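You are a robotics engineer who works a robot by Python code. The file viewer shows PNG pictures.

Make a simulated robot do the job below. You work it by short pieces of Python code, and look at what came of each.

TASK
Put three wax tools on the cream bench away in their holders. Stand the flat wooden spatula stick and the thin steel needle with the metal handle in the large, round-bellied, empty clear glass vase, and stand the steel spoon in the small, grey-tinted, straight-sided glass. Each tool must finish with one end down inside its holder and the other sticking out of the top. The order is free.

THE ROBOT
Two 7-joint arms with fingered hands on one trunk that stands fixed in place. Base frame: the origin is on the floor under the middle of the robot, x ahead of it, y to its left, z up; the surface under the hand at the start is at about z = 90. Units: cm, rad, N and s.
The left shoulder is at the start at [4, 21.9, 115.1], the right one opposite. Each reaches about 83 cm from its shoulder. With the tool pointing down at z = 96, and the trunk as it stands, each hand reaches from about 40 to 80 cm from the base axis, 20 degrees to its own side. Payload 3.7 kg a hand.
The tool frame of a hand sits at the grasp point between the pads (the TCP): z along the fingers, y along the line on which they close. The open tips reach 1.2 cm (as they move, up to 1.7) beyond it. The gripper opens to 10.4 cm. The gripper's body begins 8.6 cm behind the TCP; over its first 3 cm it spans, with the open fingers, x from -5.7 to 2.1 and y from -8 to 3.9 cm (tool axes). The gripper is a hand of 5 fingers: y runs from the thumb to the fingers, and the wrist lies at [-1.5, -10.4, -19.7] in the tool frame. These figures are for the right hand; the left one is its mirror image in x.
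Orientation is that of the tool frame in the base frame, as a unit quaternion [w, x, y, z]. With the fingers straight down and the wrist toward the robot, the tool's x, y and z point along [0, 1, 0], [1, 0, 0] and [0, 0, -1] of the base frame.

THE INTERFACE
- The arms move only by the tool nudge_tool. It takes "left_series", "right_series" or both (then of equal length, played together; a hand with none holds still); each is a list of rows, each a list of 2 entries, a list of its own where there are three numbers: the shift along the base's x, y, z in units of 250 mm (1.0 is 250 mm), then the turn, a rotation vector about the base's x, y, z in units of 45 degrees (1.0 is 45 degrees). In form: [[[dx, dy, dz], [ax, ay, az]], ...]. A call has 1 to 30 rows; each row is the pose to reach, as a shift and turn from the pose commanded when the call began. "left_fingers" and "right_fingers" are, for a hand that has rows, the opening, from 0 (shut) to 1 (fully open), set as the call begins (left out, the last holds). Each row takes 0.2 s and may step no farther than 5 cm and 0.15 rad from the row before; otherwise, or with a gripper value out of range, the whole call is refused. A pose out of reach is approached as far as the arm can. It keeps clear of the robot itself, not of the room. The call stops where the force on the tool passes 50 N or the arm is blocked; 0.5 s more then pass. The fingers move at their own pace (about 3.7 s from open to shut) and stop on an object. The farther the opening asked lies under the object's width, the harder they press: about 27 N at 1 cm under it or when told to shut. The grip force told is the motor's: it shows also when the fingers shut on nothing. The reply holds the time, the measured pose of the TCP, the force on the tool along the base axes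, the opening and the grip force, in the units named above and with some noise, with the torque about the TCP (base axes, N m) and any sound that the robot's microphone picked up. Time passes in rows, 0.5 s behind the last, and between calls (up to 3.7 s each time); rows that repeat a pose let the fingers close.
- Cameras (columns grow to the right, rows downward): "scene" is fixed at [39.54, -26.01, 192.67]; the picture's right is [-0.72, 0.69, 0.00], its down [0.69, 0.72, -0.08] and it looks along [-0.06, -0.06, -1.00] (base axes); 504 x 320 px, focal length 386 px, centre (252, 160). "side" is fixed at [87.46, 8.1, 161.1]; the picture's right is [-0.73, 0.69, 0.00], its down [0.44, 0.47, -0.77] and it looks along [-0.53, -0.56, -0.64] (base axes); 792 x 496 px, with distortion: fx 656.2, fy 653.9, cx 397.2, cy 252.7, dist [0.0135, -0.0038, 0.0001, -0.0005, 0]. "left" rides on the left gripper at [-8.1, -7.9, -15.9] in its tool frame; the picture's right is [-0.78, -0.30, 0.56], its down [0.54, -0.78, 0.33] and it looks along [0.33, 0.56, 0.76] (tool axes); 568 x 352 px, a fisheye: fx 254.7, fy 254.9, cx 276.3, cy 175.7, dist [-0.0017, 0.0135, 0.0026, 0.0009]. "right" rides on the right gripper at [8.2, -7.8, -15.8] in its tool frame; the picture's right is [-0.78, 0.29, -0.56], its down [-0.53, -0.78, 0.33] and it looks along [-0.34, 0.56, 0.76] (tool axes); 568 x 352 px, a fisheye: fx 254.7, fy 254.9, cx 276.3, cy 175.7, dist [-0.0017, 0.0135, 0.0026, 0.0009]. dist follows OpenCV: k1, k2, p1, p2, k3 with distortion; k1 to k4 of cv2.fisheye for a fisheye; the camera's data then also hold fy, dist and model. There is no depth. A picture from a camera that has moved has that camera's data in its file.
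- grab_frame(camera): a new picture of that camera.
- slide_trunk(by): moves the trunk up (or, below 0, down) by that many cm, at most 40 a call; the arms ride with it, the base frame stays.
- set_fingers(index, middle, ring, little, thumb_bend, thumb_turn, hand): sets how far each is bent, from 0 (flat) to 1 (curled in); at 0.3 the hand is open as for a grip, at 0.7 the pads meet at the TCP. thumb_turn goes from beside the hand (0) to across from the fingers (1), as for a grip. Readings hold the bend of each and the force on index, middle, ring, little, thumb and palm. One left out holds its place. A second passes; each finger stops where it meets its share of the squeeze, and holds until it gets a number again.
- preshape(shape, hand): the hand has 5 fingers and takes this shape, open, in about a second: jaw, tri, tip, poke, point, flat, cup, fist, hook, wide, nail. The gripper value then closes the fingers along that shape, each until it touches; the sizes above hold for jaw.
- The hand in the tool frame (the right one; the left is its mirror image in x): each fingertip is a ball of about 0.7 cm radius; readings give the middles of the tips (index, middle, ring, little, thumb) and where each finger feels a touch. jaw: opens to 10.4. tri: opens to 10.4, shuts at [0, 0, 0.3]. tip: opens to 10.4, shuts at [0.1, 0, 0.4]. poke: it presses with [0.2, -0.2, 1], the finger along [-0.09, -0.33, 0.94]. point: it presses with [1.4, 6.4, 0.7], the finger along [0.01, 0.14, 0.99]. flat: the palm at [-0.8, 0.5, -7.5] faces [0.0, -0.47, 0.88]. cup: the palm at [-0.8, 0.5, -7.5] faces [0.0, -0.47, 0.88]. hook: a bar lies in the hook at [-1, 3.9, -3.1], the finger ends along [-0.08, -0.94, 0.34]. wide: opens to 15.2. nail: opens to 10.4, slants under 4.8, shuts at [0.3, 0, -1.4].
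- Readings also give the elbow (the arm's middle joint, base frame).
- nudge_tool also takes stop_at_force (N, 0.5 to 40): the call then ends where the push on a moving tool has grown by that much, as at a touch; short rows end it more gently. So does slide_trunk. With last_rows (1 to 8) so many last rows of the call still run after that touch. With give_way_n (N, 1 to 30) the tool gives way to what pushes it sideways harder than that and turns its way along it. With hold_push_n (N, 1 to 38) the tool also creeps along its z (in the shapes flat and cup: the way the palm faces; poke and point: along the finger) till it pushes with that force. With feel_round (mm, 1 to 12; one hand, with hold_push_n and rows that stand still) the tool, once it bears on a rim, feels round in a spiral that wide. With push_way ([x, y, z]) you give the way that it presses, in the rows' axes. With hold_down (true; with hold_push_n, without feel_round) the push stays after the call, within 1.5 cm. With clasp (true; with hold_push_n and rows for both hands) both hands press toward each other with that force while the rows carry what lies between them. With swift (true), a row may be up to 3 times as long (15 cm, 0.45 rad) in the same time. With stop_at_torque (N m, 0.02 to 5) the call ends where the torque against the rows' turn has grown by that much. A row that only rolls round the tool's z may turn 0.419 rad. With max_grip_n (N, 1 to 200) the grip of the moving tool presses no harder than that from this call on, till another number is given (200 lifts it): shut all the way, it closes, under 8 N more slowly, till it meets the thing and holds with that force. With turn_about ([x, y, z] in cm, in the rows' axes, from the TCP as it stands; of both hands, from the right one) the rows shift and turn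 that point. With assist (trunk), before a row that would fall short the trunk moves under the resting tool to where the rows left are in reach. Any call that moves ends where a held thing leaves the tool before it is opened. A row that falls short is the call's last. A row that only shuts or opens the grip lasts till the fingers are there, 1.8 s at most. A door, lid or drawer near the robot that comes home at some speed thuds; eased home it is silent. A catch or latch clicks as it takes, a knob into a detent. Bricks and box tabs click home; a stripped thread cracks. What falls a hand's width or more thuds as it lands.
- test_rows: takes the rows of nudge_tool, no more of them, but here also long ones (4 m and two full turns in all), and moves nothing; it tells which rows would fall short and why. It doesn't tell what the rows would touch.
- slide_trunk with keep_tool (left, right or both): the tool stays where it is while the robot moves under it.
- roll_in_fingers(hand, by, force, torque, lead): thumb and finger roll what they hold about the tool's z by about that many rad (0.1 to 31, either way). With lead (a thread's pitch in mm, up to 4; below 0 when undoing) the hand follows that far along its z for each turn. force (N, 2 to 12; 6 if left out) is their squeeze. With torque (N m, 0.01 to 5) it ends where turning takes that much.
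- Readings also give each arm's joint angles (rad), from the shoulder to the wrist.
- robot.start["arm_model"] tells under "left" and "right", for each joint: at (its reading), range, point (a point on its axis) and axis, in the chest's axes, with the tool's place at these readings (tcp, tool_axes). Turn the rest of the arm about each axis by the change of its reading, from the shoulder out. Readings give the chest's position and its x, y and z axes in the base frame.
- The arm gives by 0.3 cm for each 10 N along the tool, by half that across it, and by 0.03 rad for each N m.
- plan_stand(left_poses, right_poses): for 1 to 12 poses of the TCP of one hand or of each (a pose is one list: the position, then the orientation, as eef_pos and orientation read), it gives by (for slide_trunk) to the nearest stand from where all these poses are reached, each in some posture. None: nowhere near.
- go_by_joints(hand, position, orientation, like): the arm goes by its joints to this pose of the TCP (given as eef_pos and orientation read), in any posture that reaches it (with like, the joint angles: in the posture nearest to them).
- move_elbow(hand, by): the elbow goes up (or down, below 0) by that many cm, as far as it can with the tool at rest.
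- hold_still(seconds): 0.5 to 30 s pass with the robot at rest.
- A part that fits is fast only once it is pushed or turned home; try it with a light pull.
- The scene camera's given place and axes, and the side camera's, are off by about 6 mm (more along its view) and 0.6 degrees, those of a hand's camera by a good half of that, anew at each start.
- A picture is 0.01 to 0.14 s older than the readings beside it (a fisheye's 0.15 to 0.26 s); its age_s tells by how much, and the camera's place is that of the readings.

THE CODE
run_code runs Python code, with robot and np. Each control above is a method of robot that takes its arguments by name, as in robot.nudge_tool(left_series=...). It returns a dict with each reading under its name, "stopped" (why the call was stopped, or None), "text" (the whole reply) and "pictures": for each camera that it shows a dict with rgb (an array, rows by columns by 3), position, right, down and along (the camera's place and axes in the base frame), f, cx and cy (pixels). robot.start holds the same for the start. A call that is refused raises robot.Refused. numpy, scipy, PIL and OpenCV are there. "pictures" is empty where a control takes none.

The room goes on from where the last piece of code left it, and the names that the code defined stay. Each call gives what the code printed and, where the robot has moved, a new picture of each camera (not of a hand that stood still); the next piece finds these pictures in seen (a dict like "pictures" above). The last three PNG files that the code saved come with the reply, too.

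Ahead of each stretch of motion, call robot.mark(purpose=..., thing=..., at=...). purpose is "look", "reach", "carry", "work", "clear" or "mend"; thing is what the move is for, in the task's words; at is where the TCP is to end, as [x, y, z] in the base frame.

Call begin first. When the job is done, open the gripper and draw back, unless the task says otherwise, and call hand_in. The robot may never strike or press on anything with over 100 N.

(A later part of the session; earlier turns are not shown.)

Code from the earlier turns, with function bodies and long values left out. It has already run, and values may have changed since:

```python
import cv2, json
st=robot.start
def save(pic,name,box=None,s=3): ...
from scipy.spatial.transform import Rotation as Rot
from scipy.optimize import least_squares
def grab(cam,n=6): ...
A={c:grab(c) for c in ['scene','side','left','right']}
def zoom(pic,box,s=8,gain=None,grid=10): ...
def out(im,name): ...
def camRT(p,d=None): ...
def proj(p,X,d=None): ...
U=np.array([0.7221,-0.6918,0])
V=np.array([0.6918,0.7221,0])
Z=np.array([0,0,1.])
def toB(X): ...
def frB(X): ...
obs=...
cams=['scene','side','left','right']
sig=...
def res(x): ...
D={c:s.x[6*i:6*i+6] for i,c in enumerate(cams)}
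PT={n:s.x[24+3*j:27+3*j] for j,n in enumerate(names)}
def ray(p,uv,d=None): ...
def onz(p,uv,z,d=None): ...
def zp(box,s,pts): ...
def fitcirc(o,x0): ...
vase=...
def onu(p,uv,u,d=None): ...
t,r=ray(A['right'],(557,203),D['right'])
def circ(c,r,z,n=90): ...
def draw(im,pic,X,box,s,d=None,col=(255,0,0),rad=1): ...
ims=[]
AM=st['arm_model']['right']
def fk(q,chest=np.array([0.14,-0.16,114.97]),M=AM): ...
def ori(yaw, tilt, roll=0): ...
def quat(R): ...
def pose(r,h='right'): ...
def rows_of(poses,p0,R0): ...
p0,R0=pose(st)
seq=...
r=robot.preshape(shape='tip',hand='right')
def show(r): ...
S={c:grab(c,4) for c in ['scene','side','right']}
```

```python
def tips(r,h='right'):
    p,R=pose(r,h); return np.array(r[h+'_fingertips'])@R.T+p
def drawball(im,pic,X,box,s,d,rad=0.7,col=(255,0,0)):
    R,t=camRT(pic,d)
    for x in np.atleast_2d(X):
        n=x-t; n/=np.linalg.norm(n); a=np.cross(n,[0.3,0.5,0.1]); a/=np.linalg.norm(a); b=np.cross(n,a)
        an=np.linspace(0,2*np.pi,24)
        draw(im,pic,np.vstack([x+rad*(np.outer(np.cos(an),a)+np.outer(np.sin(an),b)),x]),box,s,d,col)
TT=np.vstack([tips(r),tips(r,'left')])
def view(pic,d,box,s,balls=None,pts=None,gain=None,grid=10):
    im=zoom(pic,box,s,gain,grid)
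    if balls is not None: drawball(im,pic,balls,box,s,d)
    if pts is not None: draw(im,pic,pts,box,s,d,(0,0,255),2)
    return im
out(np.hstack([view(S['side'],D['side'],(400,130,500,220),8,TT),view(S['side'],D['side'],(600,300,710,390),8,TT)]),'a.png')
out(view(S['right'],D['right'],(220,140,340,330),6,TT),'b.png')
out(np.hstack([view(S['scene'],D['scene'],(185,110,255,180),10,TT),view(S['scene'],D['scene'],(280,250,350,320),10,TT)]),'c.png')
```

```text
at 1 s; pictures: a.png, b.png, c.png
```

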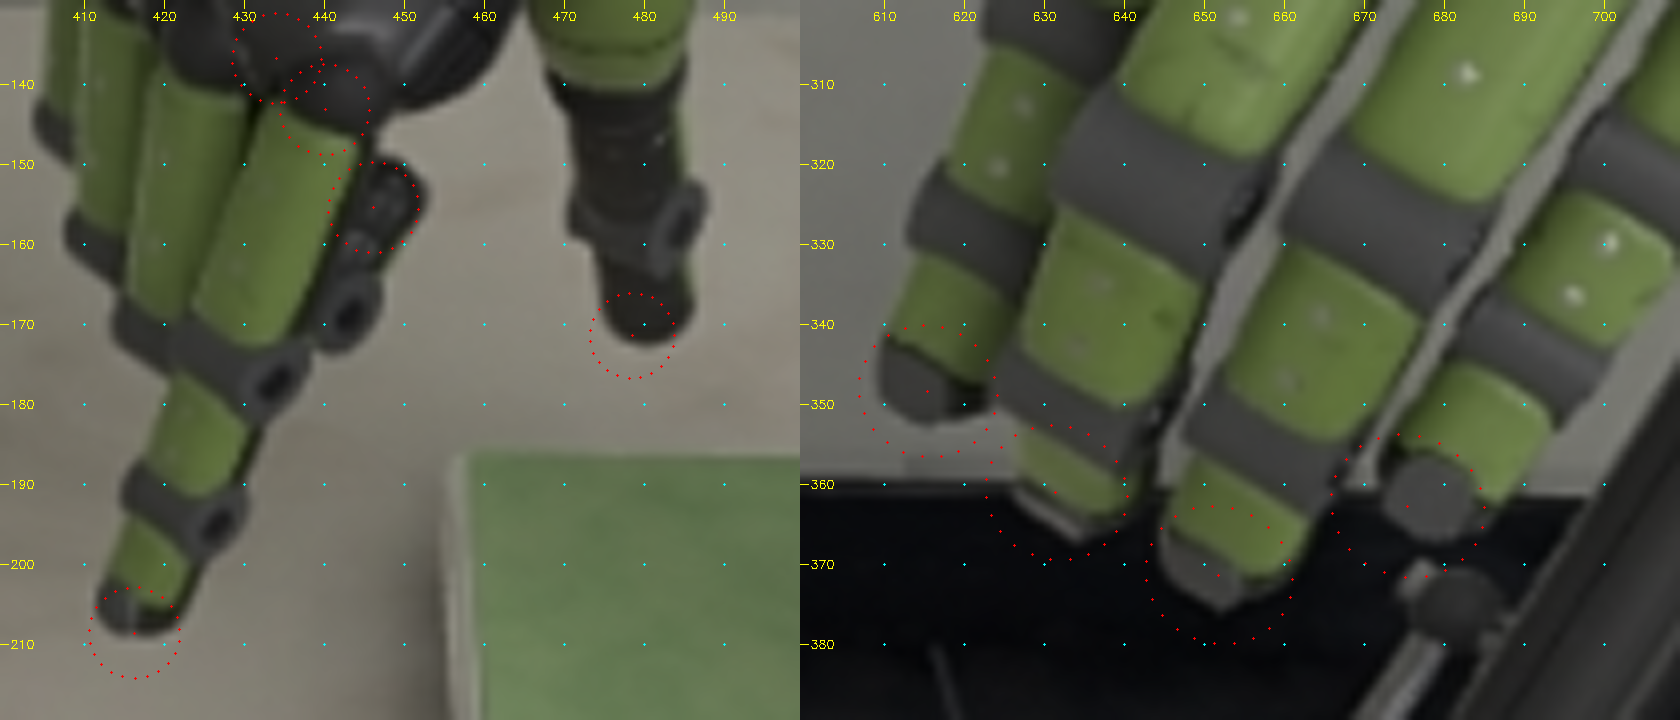

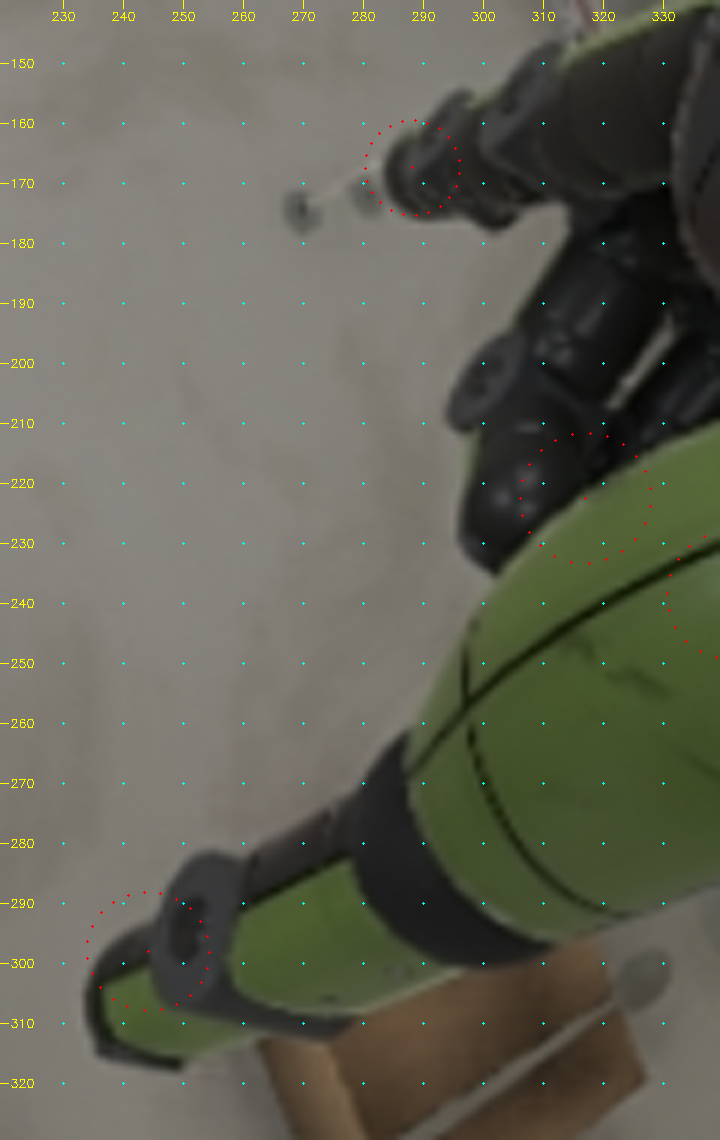

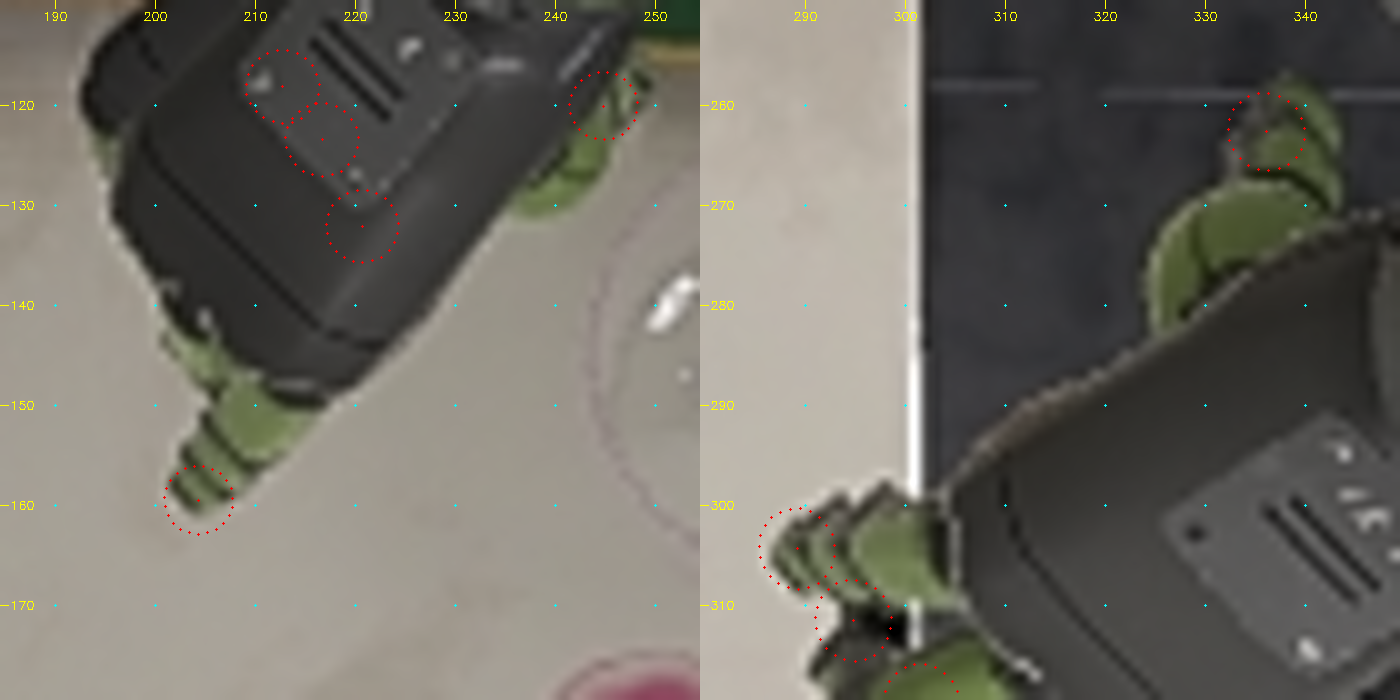

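```python
from scipy.interpolate import PchipInterpolator
PIN=np.array([0.05,0,0.2])   # pinch point in the tool frame
def P6(w):
    R=ori(*w[3:6]); return frB(w[:3])-R@PIN,R
def W6(p,R,guess=(0,0,0)):
    a=least_squares(lambda a:Rot.from_matrix(ori(*a)@R.T).as_rotvec(),guess).x
    return np.r_[toB(p+R@PIN),a]
def path(ws,step=2.5,ang=0.11,minrows=3):
    ws=np.array([np.r_[w,np.zeros(6-len(w))] for w in ws],float)
    L=[0]
    for a,b in zip(ws[:-1],ws[1:]):
        (p,R),(q,Q)=P6(a),P6(b)
        L.append(L[-1]+max(np.linalg.norm(p-q)/step,Rot.from_matrix(Q@R.T).magnitude()/ang,1e-3))
    f=PchipInterpolator(L,ws); n=max(minrows,int(np.ceil(L[-1]+2)))
    v=np.minimum(1,np.minimum(np.arange(1,n+1),np.arange(n,0,-1))/3.); s=np.cumsum(v)/v.sum()*L[-1]
    return [P6(w) for w in f(s)]
def simq(q,poses):
    q=np.array(q,float); o=[]
    for p,R in poses:
        for it in range(6):
            def e(q):
                a,B_,_=fk(q); return np.r_[(p-a)/30,Rot.from_matrix(R@B_.T).as_rotvec()]
            e0=e(q); J=np.array([(e0-e(q+1e-4*np.eye(7)[i]))/1e-4 for i in range(7)]).T
            q=q+J.T@np.linalg.solve(J@J.T+1e-4*np.eye(6),e0)
        o.append(q.copy())
    return o
def report(poses,k=3):
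    for i,q in enumerate(simq(last['right_joint angles'],poses)):
        if i%k==0 or i==len(poses)-1:
            a,R,J=fk(q); print(i,'q',np.round(q,2),'tcp',np.round(toB(a),1),'elb',np.round(toB(J[3])),'wr',np.round(toB(J[5])),'cam',np.round(toB(a+R@[8.2,-7.8,-15.8])))
last=r
cmd=[(pose(r)[0]+pose(st)[0])/2,pose(r)[1]]
ps=path([W6(*cmd,(-46,0,0)),(52.5,17,109,-12,33),(53.6,23.8,100.2,-1.15,45)])
print(len(ps)); report(ps)
t=robot.test_rows(right_series=rows_of(ps,*cmd)); print({k:v for k,v in t.items() if k!='pictures'})
```

```text
15
0 q [ 0.48  1.76  0.12  2.13  1.7  -1.44  0.54] tcp [ 51.8  -2.2 113.9] elb [ 39. -36. 121.] wr [ 45. -10. 134.] cam [ 40.  -2. 130.]
3 q [-0.02  2.1   0.4   2.13  1.72 -1.08  0.47] tcp [ 51.9   5.1 113.2] elb [ 38. -31. 132.] wr [ 44.  -2. 133.] cam [ 38.   5. 127.]
6 q [-0.28  2.33  0.51  2.12  1.55 -0.87  0.5 ] tcp [ 52.2  12.2 111.3] elb [ 39. -24. 136.] wr [ 42.   5. 130.] cam [ 36.  10. 122.]
9 q [-0.46  2.49  0.55  2.11  1.26 -0.75  0.64] tcp [ 52.5  18.  108.6] elb [ 40. -17. 137.] wr [ 41.  10. 126.] cam [ 36.  13. 117.]
12 q [-0.71  2.57  0.59  2.09  0.82 -0.77  0.87] tcp [ 53.2  22.6 102.8] elb [ 43. -11. 135.] wr [ 40.  13. 118.] cam [ 36.  16. 109.]
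14 q [-0.81  2.59  0.61  2.07  0.68 -0.8   0.93] tcp [ 53.5  23.8 100.4] elb [ 44. -10. 133.] wr [ 40.  14. 115.] cam [ 36.  16. 106.]
{'stopped': None, 'text': 'every row is in reach\nright fingertips at the last pose, as now bent (base frame): [[59.2, -15.7, 100.3], [53.1, -18.2, 104.2], [53.1, -18.9, 105.9], [53.5, -19.4, 107.1], [51.0, -24.0, 100.4]]', 'every row is in reach': '', 'right fingertips at the last pose, as now bent (base frame)': [[59.2, -15.7, 100.3], [53.1, -18.2, 104.2], [53.1, -18.9, 105.9], [53.5, -19.4, 107.1], [51.0, -24.0, 100.4]]}
at 1 s; pictures: scene, side
```

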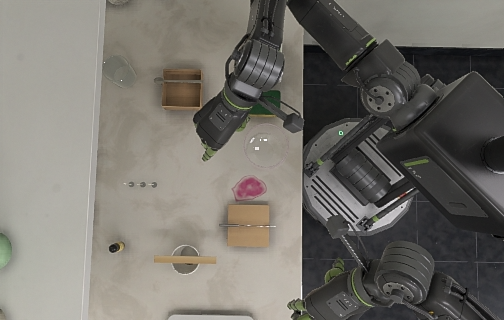

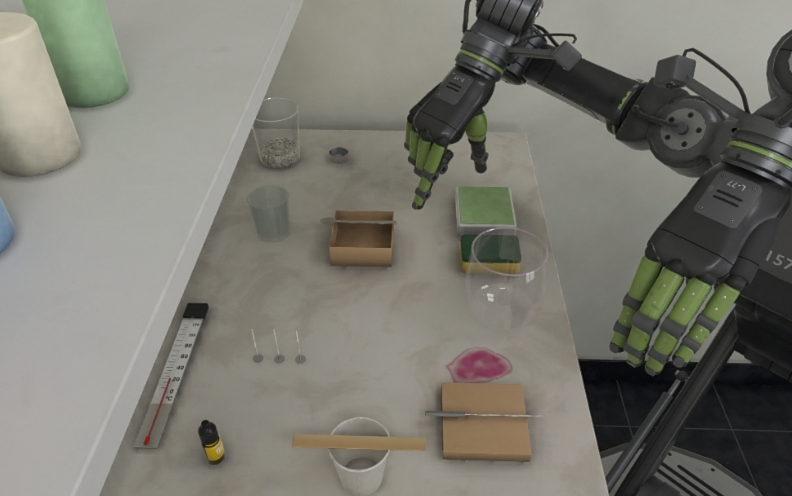

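```python
log=[]
def run(ps,fingers=None,**kw):
    global last,cmd
    a=dict(right_series=rows_of(ps,*cmd),**kw)
    if fingers is not None: a['right_fingers']=float(fingers)
    r=robot.nudge_tool(**a); last=r; log.append(r)
    p,R=pose(r)
    if r['stopped'] or np.linalg.norm(p-ps[-1][0])>0.8: cmd=[p,R]; print('cmd reset to measured')
    else: cmd=list(ps[-1])
    print('W',W6(p,R,W6(*ps[-1])[3:]),'target',W6(*ps[-1])); show(r); return r
def mark(pu,th,w): robot.mark(purpose=pu,thing=th,at=[round(float(x),2) for x in P6(np.r_[w,np.zeros(6-len(w))])[0]])
SP='flat wooden spatula stick'
mark('reach',SP,(55.8,23.75,97.45,-1.15,45))
ps=path([W6(*cmd,(-46,0,0)),(53.3,15,106,-15,28),(53.8,23.8,99.8,-1.15,45)])
report(ps)
r=run(ps,3.6/10.4,stop_at_force=None) if False else run(ps,3.6/10.4)
S1={c:grab(c,4) for c in cams}; r1=r
KP=np.array(list(PT.values()))
out(view(S1['right'],D['right'],(190,60,400,290),5,tips(r)[[0,4]],KP),'a.png')
out(view(S1['side'],D['side'],(380,370,520,480),8,tips(r)[[0,4]],KP),'b.png')
out(np.hstack([view(S1['scene'],D['scene'],(185,220,265,290),10,tips(r)[[0,4]],KP),view(S1['left'],D['left'],(360,90,440,160),10,tips(r)[[0,4]],KP)]),'c.png')
```

```text
0 q [ 0.52  1.71  0.11  2.13  1.68 -1.48  0.54] tcp [ 51.9  -2.4 113.7] elb [ 39. -36. 120.] wr [ 45. -11. 133.] cam [ 40.  -2. 129.]
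3 q [ 0.03  2.    0.33  2.14  1.69 -1.11  0.48] tcp [ 52.4   3.6 111.7] elb [ 39. -33. 129.] wr [ 45.  -4. 131.] cam [ 39.   3. 126.]
6 q [-0.27  2.22  0.44  2.14  1.54 -0.87  0.51] tcp [ 52.9  10.  108.8] elb [ 40. -26. 134.] wr [ 44.   2. 128.] cam [ 38.   8. 121.]
9 q [-0.49  2.41  0.51  2.12  1.22 -0.74  0.68] tcp [ 53.3  16.2 105.5] elb [ 42. -19. 136.] wr [ 43.   8. 123.] cam [ 37.  12. 115.]
12 q [-0.74  2.54  0.59  2.08  0.8  -0.77  0.88] tcp [ 53.6  22.  101.5] elb [ 44. -12. 134.] wr [ 41.  12. 117.] cam [ 37.  15. 108.]
14 q [-0.83  2.58  0.62  2.06  0.66 -0.81  0.93] tcp [ 53.7  23.8 100. ] elb [ 44. -10. 132.] wr [ 41.  14. 115.] cam [ 37.  16. 105.]
W [53.718 23.773 99.893 -1.089 44.976 -0.147] target [53.801 23.8   99.8   -1.15  45.    -0.   ]
stopped None B [ 53.612  23.775 100.07 ] z [ 0.707 -0.015 -0.707] y [ 0.019  1.    -0.003]
time_s: 5.0
right_eef_pos: [55.16, -19.92, 100.07]
right_orientation: [0.353, 0.352, 0.854, -0.147]
right_force: [-0.4, 0.8, -0.5]
right_ft_torque: [0.02, 0.01, 0.02]
right_opening: 3.67
right_grasp_force: 0.0
right_shape: tip
right_bend: [0.56, 0.93, 0.95, 0.96, 0.56, 1.0]
right_finger forces: [0.0, 0.0, 0.0, 0.0, 0.1, 0.1]
right_fingertips: [[0.06, 2.51, 0.45], [-0.88, -0.47, -4.7], [-2.5, -0.63, -5.46], [-3.71, -0.79, -6.21], [-0.03, -2.69, 0.3]]
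right_joint angles: [-0.902, 2.501, 0.742, 2.068, 0.696, -0.888, 0.808]
right_elbow: [25.24, -39.98, 130.28]
right joints allow a turn about the tool's z of: [0.698, -1.222]
trunk travel left (down, up): [-38.7, 8.4]
chest position: [0.24, -0.06, 115.03]
at 5 s; pictures: scene, right, side, a.png, b.png, c.png
```

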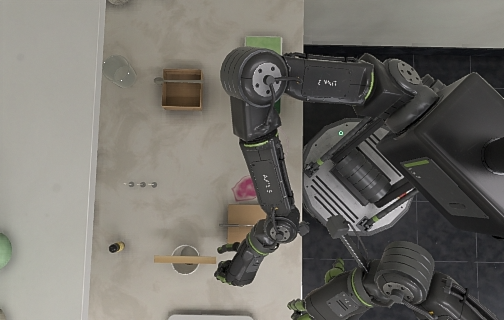

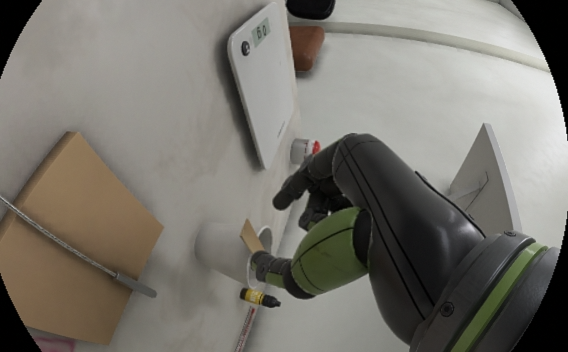

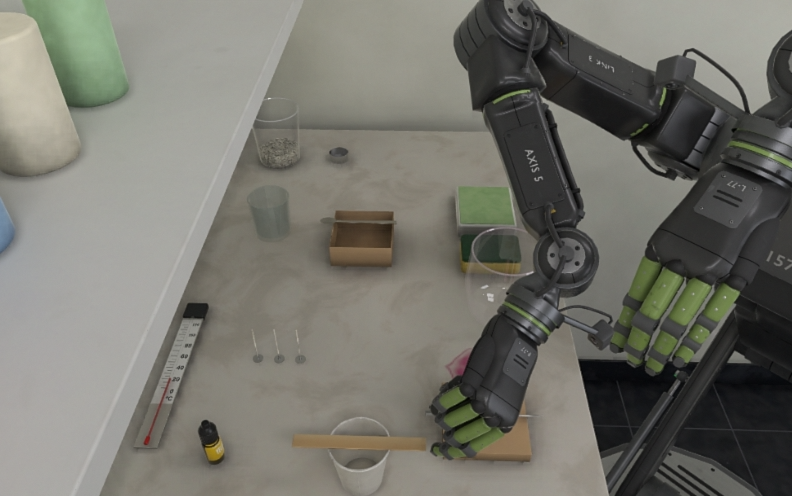

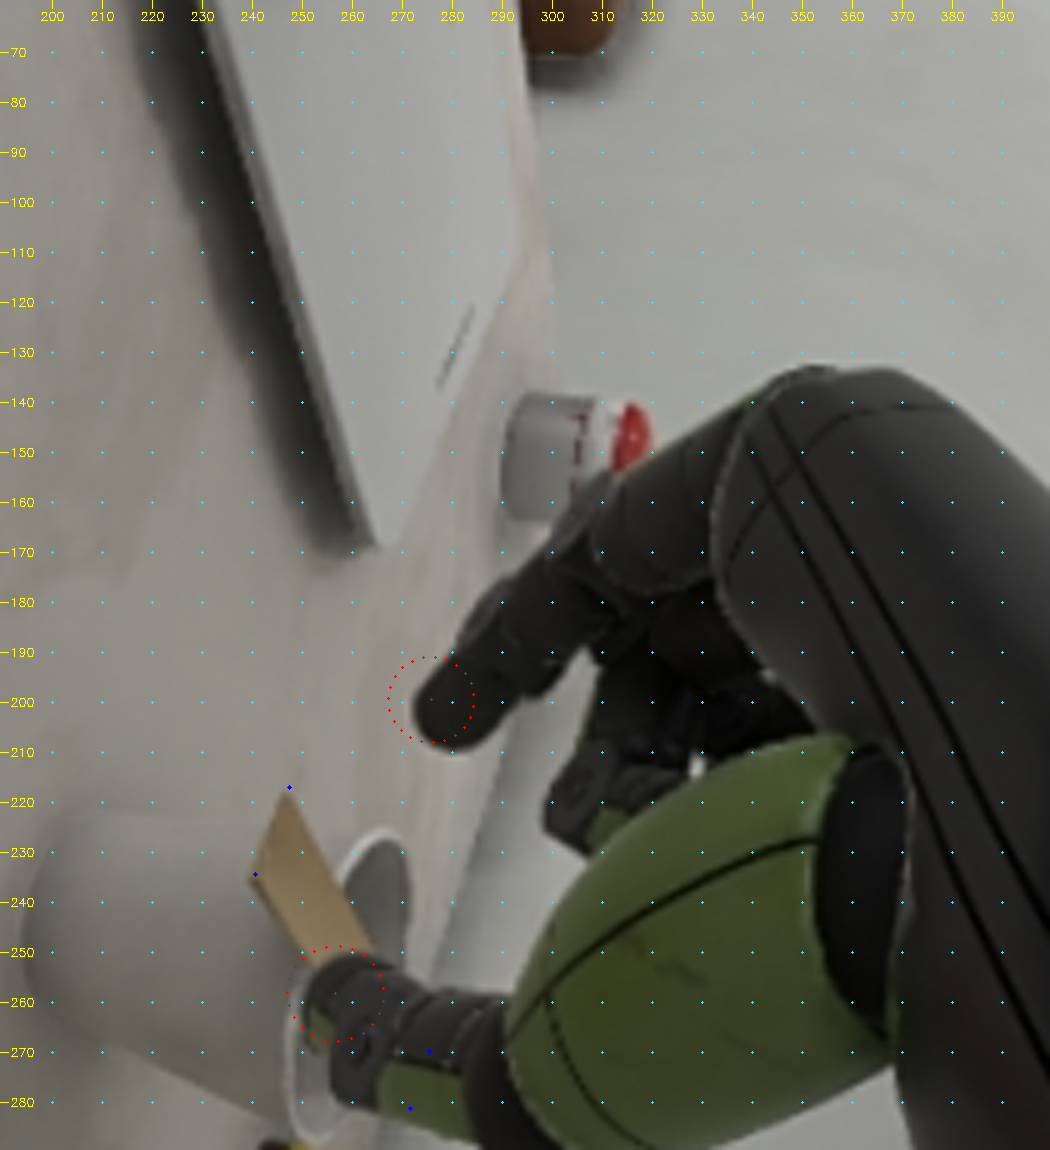

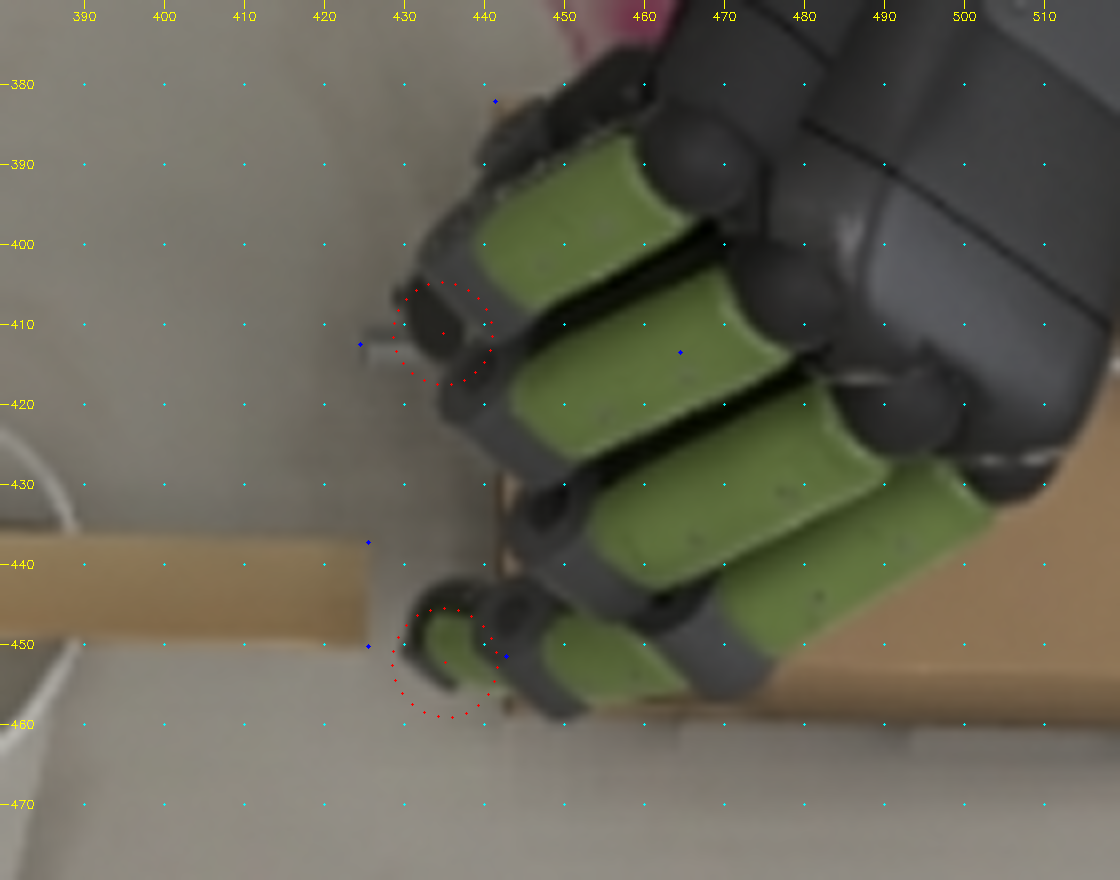

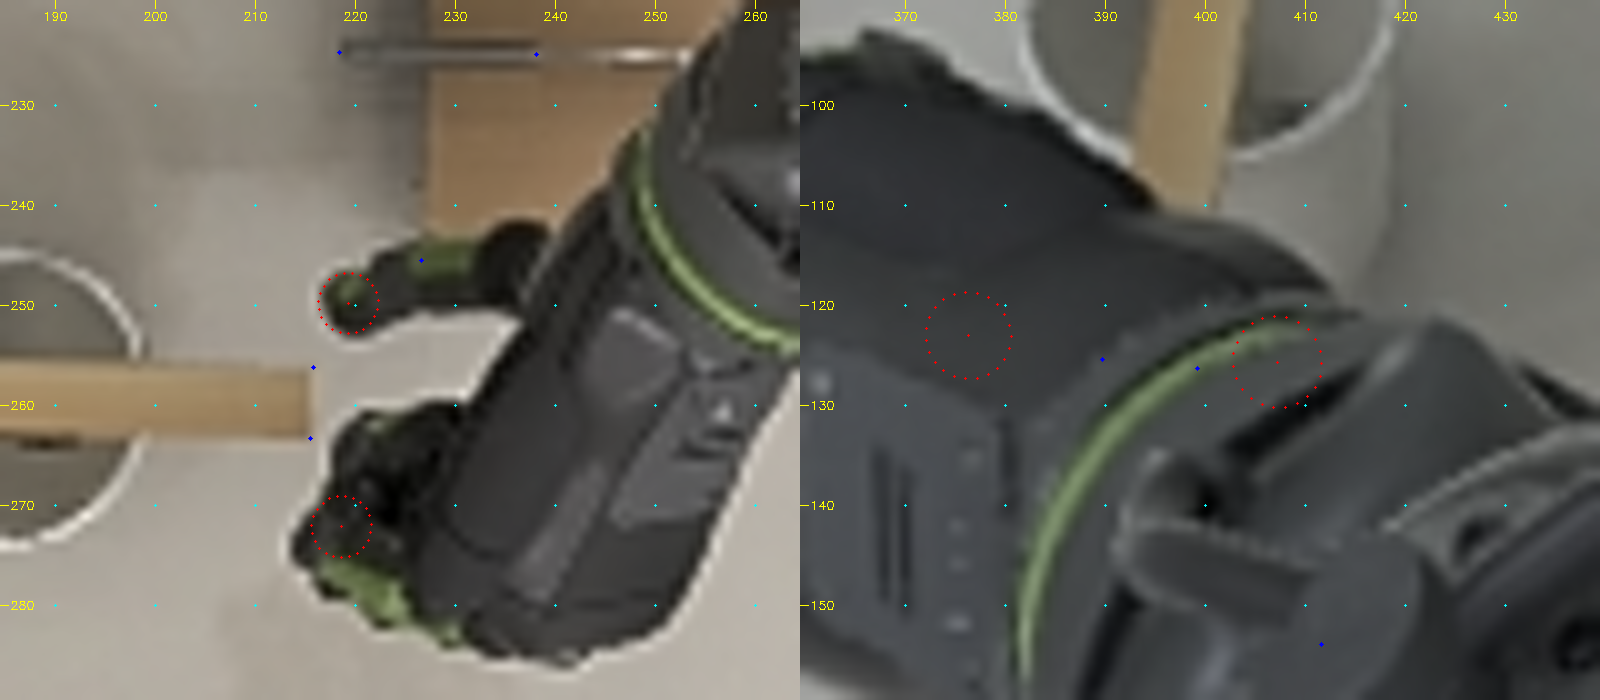

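```python
out(view(S1['right'],D['right'],(0,120,190,352),6,None,KP),'a.png')
im=dict(S1['right']); im['rgb']=255*(S1['right']['rgb']/255)**0.55
out(view(im,D['right'],(225,180,305,315),10,None,None),'b.png')
print(S1['right']['position'],pose(r1)[1].T@(S1['right']['position']-pose(r1)[0]))
```

```text
[ 37.73 -13.39 105.71] [  8.026  -7.681 -15.964]
at 5 s; pictures: a.png, b.png
```

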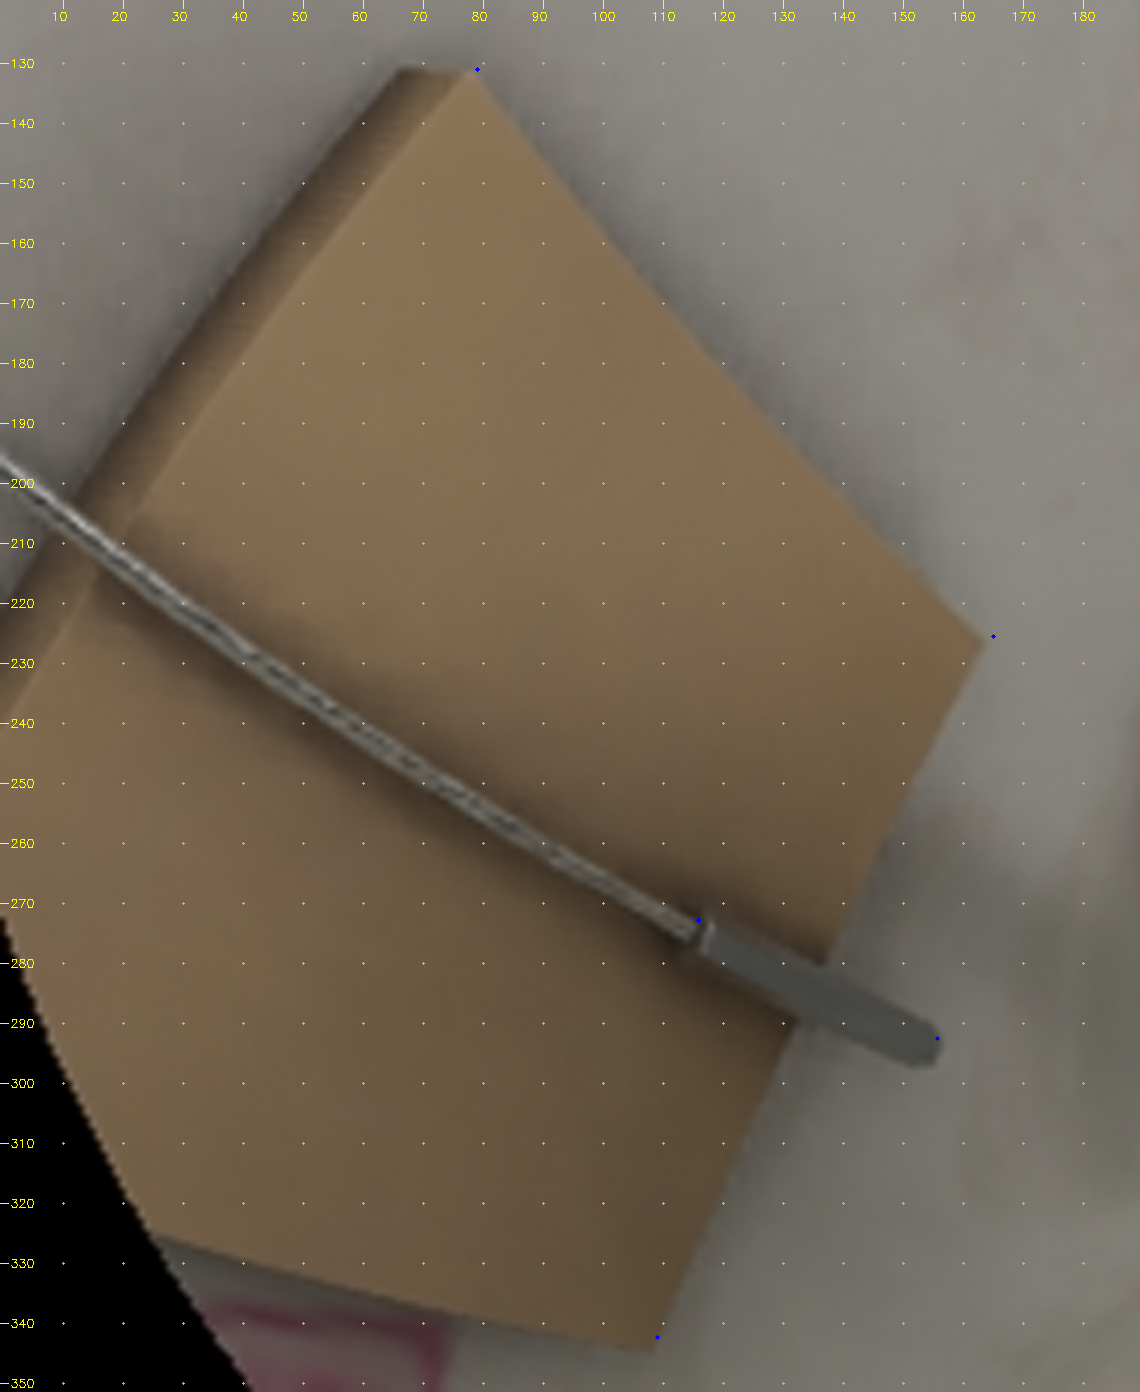

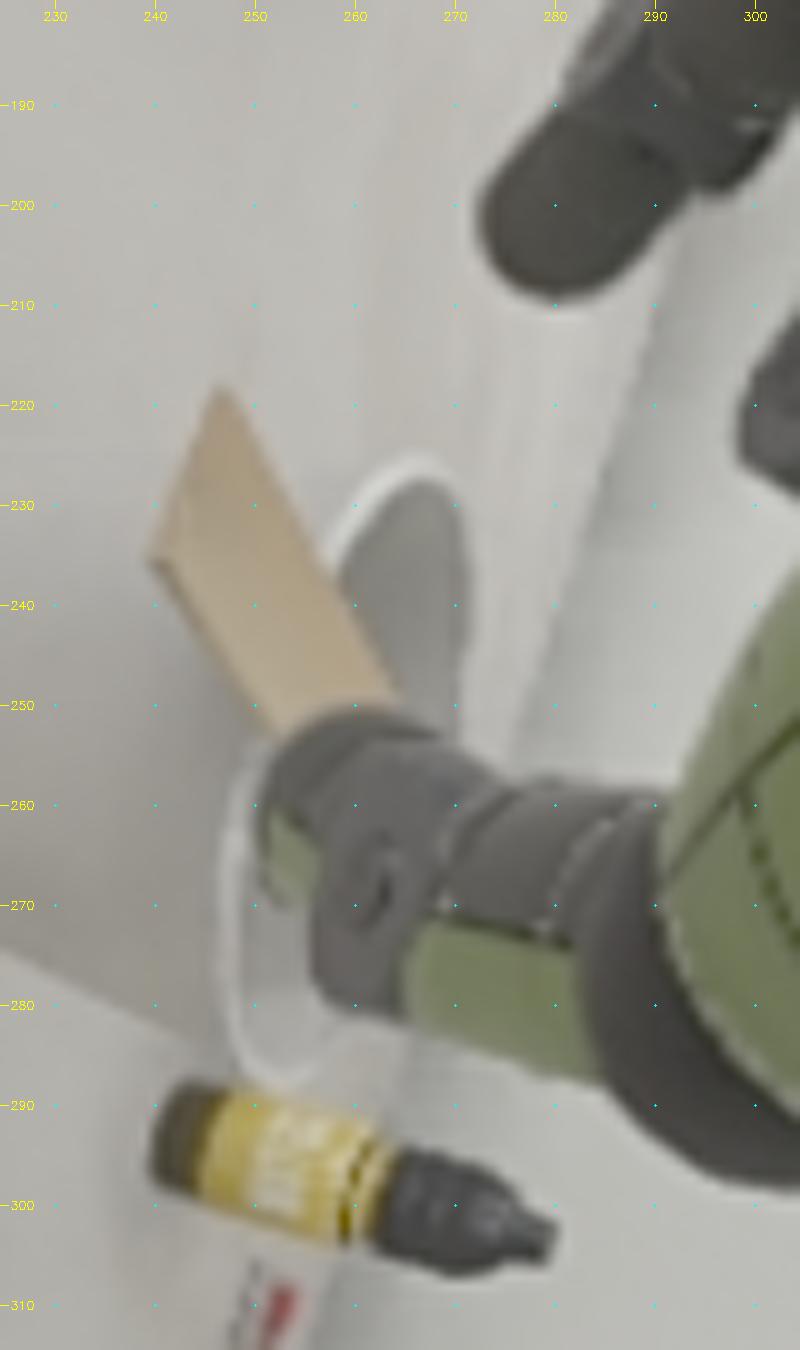

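```python
views={c:(A[c],c) for c in cams}; views['r0']=(S['right'],'right'); views['r1']=(S1['right'],'right')
for n,uv in dict(lid_nl=(78,131.3),lid_fl=(164,226.6),lid_fr=(108.3,344.9),nd_h=(154.6,293.8),nd_j=(115.3,275.2),sp_nl=(247,217.5),sp_nr=(240.2,235.3)).items(): obs[n]['r1']=uv
obs['i1']=dict(r1=(280.3,201.5),side=(436.5,448.7))
obs['t1']=dict(r1=(260,260),scene=(220,249.6))
obs['i0']=dict(r0=(291,169),side=(417.3,203.6),scene=(204.8,157.8))
prior={'i1':(tips(r1)[0],.2),'t1':(tips(r1)[4],.2),'i0':(TT[0],.3)}
def bundle(useprior=True):
    names=list(obs); vs=[v for v in views if views[v][1]=='right']; n0=24+6*len(vs)
    byv={v:[(j,obs[n][v]) for j,n in enumerate(names) if v in obs[n]] for v in views}
    def res(x):
        r=[]; D={c:x[6*i:6*i+6] for i,c in enumerate(cams)}; E={v:x[24+6*i:30+6*i] for i,v in enumerate(vs)}; X=x[n0:].reshape(-1,3)
        for c in cams: r+=list(D[c]/np.array(sig[c]))
        for v in vs: r+=list(E[v]/np.array([.04]*3+[.0015]*3))
        for v,(p,c) in views.items():
            if byv[v]: r+=list(((proj(p,X[[j for j,_ in byv[v]]],D[c]+E.get(v,0))-np.array([u for _,u in byv[v]]))/.4).ravel())
        if useprior:
            for n,(m,s_) in prior.items(): r+=list((X[names.index(n)]-m)/s_)
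        return np.array(r)
    x0=np.r_[np.zeros(n0),np.concatenate([PT.get(n,prior[n][0] if n in prior else np.array([45,-30,95.])) for n in names])]
    s=least_squares(res,x0,loss='soft_l1'); print('rms',np.sqrt(np.mean(s.fun**2)))
    return {c:s.x[6*i:6*i+6] for i,c in enumerate(cams)},{n:s.x[n0+3*j:n0+3+3*j] for j,n in enumerate(names)}
for up in [False,True]:
    D2,PT2=bundle(up); print(D2)
    for n in ['sp_nl','sp_nr','sp_fl','nd_h','nd_j','lid_fl','stain','so_h']: print(n,toB(PT2[n]))
    for n,rr in [('i1',r1),('t1',r1),('i0',st)]: print(n,'tool',pose(rr)[1].T@(PT2[n]-pose(rr)[0]),'dB',toB(PT2[n]-prior[n][0]))
```

```text
rms 0.49292664590644486
{'scene': array([ 0.112, -0.193,  0.364,  0.012,  0.004,  0.003]), 'side': array([ 0.126, -0.041,  0.23 ,  0.003, -0.002,  0.   ]), 'left': array([0.195, 0.167, 0.075, 0.   , 0.002, 0.006]), 'right': array([ 0.033, -0.083,  0.053, -0.   ,  0.001, -0.   ])}
sp_nl [54.74  24.375 97.598]
sp_nr [54.699 22.694 97.63 ]
sp_fl [69.652 24.024 97.631]
nd_h [54.519 15.554 92.489]
nd_j [49.492 15.618 92.525]
lid_fl [52.438 20.857 92.053]
stain [51.428  6.277 90.548]
so_h [ 58.467 -21.418  94.701]
i1 tool [-0.142  2.119 -0.103] dB [-0.255 -0.384  0.535]
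t1 tool [-0.094 -2.958 -0.205] dB [-0.317 -0.261  0.403]
i0 tool [ 0.005  5.265 -0.169] dB [-0.308 -0.422  0.539]
rms 0.5124733345243755
{'scene': array([ 0.036, -0.06 ,  0.604,  0.01 ,  0.003,  0.003]), 'side': array([-0.013,  0.23 ,  0.142,  0.001, -0.003,  0.001]), 'left': array([0.229, 0.07 , 0.508, 0.002, 0.001, 0.005]), 'right': array([-0.15 , -0.226,  0.484,  0.001,  0.002,  0.001])}
sp_nl [54.978 24.718 97.253]
sp_nr [54.937 23.034 97.282]
sp_fl [69.912 24.361 97.304]
nd_h [54.765 15.894 92.116]
nd_j [49.73  15.953 92.152]
lid_fl [52.681 21.206 91.686]
stain [51.671  6.607 90.144]
so_h [ 58.714 -21.149  94.232]
i1 tool [-0.064  2.464  0.297] dB [-0.021 -0.045  0.196]
t1 tool [-0.017 -2.621  0.212] dB [-0.07   0.07   0.053]
i0 tool [0.057 5.612 0.211] dB [-0.096 -0.144  0.159]
at 5 s; pictures: none, as the robot has not moved
```

```python
Dold=D; D,PT=D2,PT2; KP=np.array([PT[n] for n in PT if n not in prior])
PIN=np.array([0.02,0,0.38])
g=(56.05,23.9,97.08,-1.15,45)
mark('reach',SP,g)
r=run(path([W6(*cmd,(0,45,0)),g],step=0.8),stop_at_force=3)
def bright(p,g=0.6): q=dict(p); q['rgb']=255*(np.asarray(p['rgb'],float)/255)**g; return q
S2={c:grab(c,4) for c in ['scene','side','right']}; r2=r
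out(view(bright(S2['right']),D['right'],(225,180,325,300),9,tips(r)[[0,4]],KP),'a.png')
out(np.hstack([view(S2['scene'],D['scene'],(175,225,245,295),10,tips(r)[[0,4]],KP),view(S2['side'],D['side'],(385,410,455,480),10,tips(r)[[0,4]],KP)]),'c.png')
```

```text
W [55.943 23.973 97.417 -1.089 44.976 -0.147] target [56.051 23.9   97.08  -1.15  45.    -0.   ]
stopped None B [55.688 23.978 97.7  ] z [ 0.707 -0.015 -0.707] y [ 0.019  1.    -0.003]
time_s: 7.0
right_eef_pos: [56.8, -21.21, 97.7]
right_orientation: [0.353, 0.352, 0.854, -0.147]
right_force: [-0.4, 0.2, -0.1]
right_ft_torque: [-0.03, 0.02, 0.02]
right_opening: 3.67
right_grasp_force: 0.1
right_shape: tip
right_bend: [0.56, 0.93, 0.95, 0.96, 0.56, 1.0]
right_finger forces: [0.0, 0.1, 0.0, 0.0, 0.1, 0.1]
right_fingertips: [[0.06, 2.51, 0.45], [-0.88, -0.47, -4.7], [-2.5, -0.63, -5.46], [-3.71, -0.79, -6.21], [-0.03, -2.69, 0.3]]
right_joint angles: [-0.979, 2.489, 0.723, 2.005, 0.613, -0.848, 0.824]
right_elbow: [26.32, -40.12, 128.54]
right joints allow a turn about the tool's z of: [0.524, -0.349]
trunk travel left (down, up): [-38.7, 8.4]
chest position: [0.26, -0.07, 115.03]
at 7 s; pictures: scene, right, side, a.png, c.png
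```

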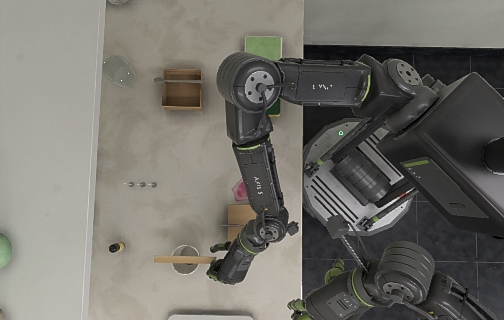

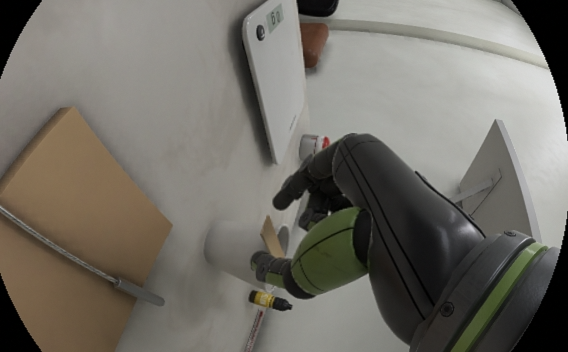

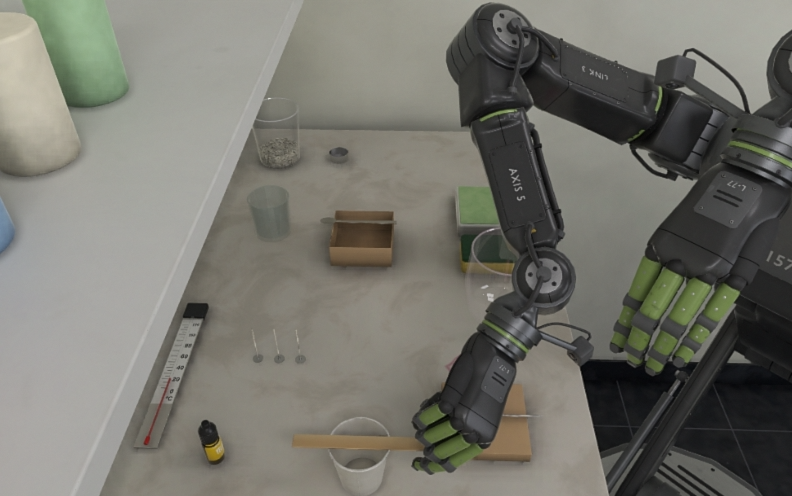

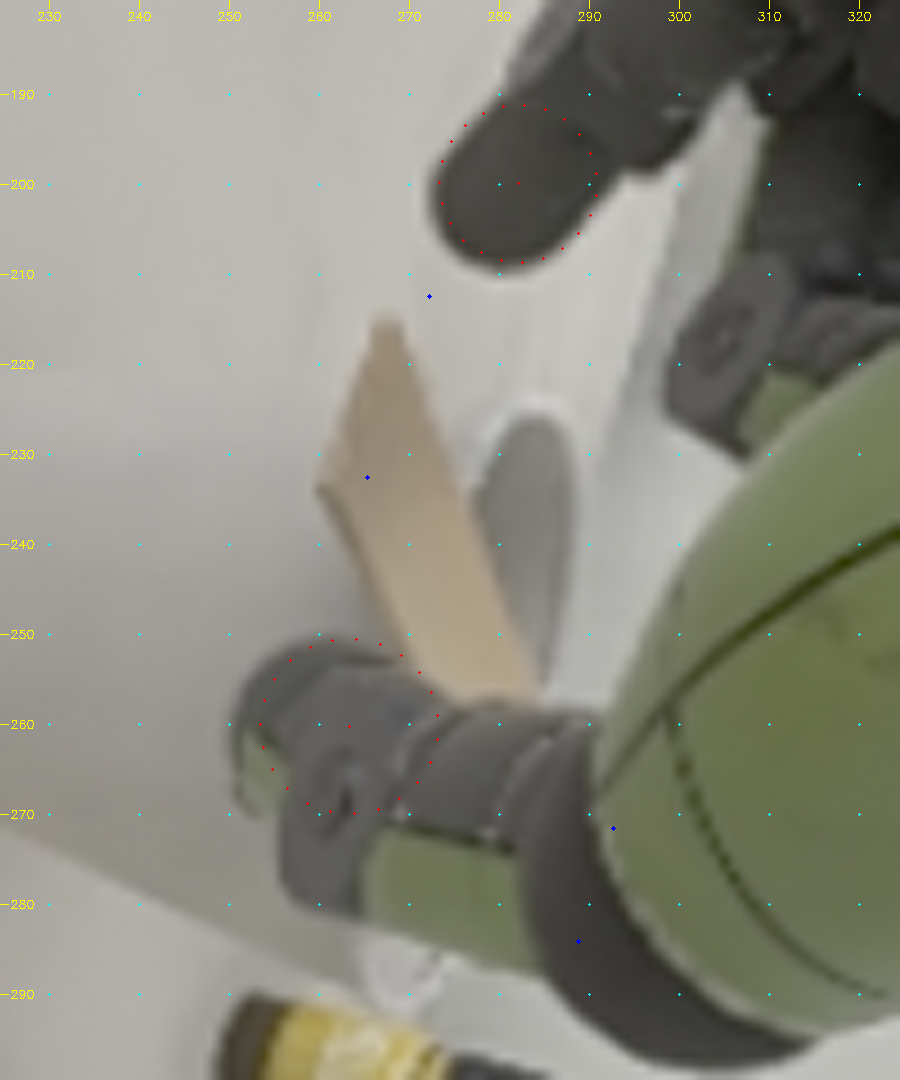

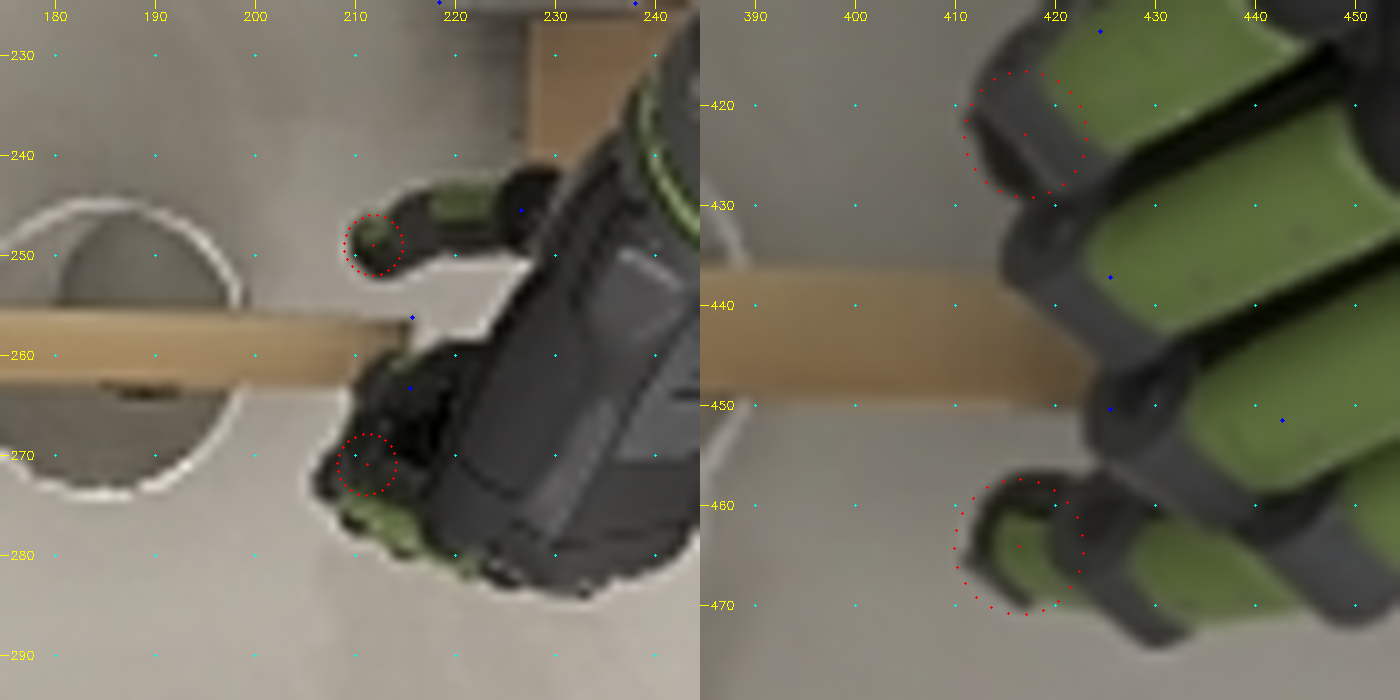

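```python
for i in range(4):
    g_=robot.grab_frame(camera='right'); p=g_['pictures']['right']; print(list(g_.keys()),p['position'],p['along'],p['age_s'])
print(S2['right']['position'],seen['right']['position'],list(r2['pictures'].keys()))
for rr,ss in [(st,A),(r1,S1),(r2,S2)]:
    print(pose(rr)[1].T@(ss['right']['position']-pose(rr)[0]), pose(rr)[1].T@ss['right']['along'])
    if 'right' in rr['pictures']: print(' own',pose(rr)[1].T@(rr['pictures']['right']['position']-pose(rr)[0]))
S2b=grab('right',4)
out(view(bright(S2b),D['right'],(225,180,325,300),9,tips(r)[[0,4]],KP),'a.png')
out(view(bright(S2b),D['right'],(40,90,200,320),5,None,KP),'b.png')
```

```text
['stopped', 'text', 'taken', 'pictures'] [ 39.29 -14.78 103.08] [ 0.939 -0.154 -0.306] 0.231
['stopped', 'text', 'taken', 'pictures'] [ 39.29 -14.78 103.08] [ 0.939 -0.154 -0.306] 0.231
['stopped', 'text', 'taken', 'pictures'] [ 39.29 -14.78 103.08] [ 0.939 -0.154 -0.306] 0.231
['stopped', 'text', 'taken', 'pictures'] [ 39.29 -14.78 103.08] [ 0.939 -0.154 -0.306] 0.231
[ 39.29 -14.78 103.08] [ 39.29 -14.78 103.08] []
[  8.22   -7.779 -15.884] [-0.338  0.555  0.76 ]
 own [  8.22   -7.779 -15.884]
[  8.026  -7.681 -15.964] [-0.334  0.555  0.762]
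[  8.2    -7.808 -15.77 ] [-0.332  0.554  0.763]
at 7 s; pictures: a.png, b.png
```

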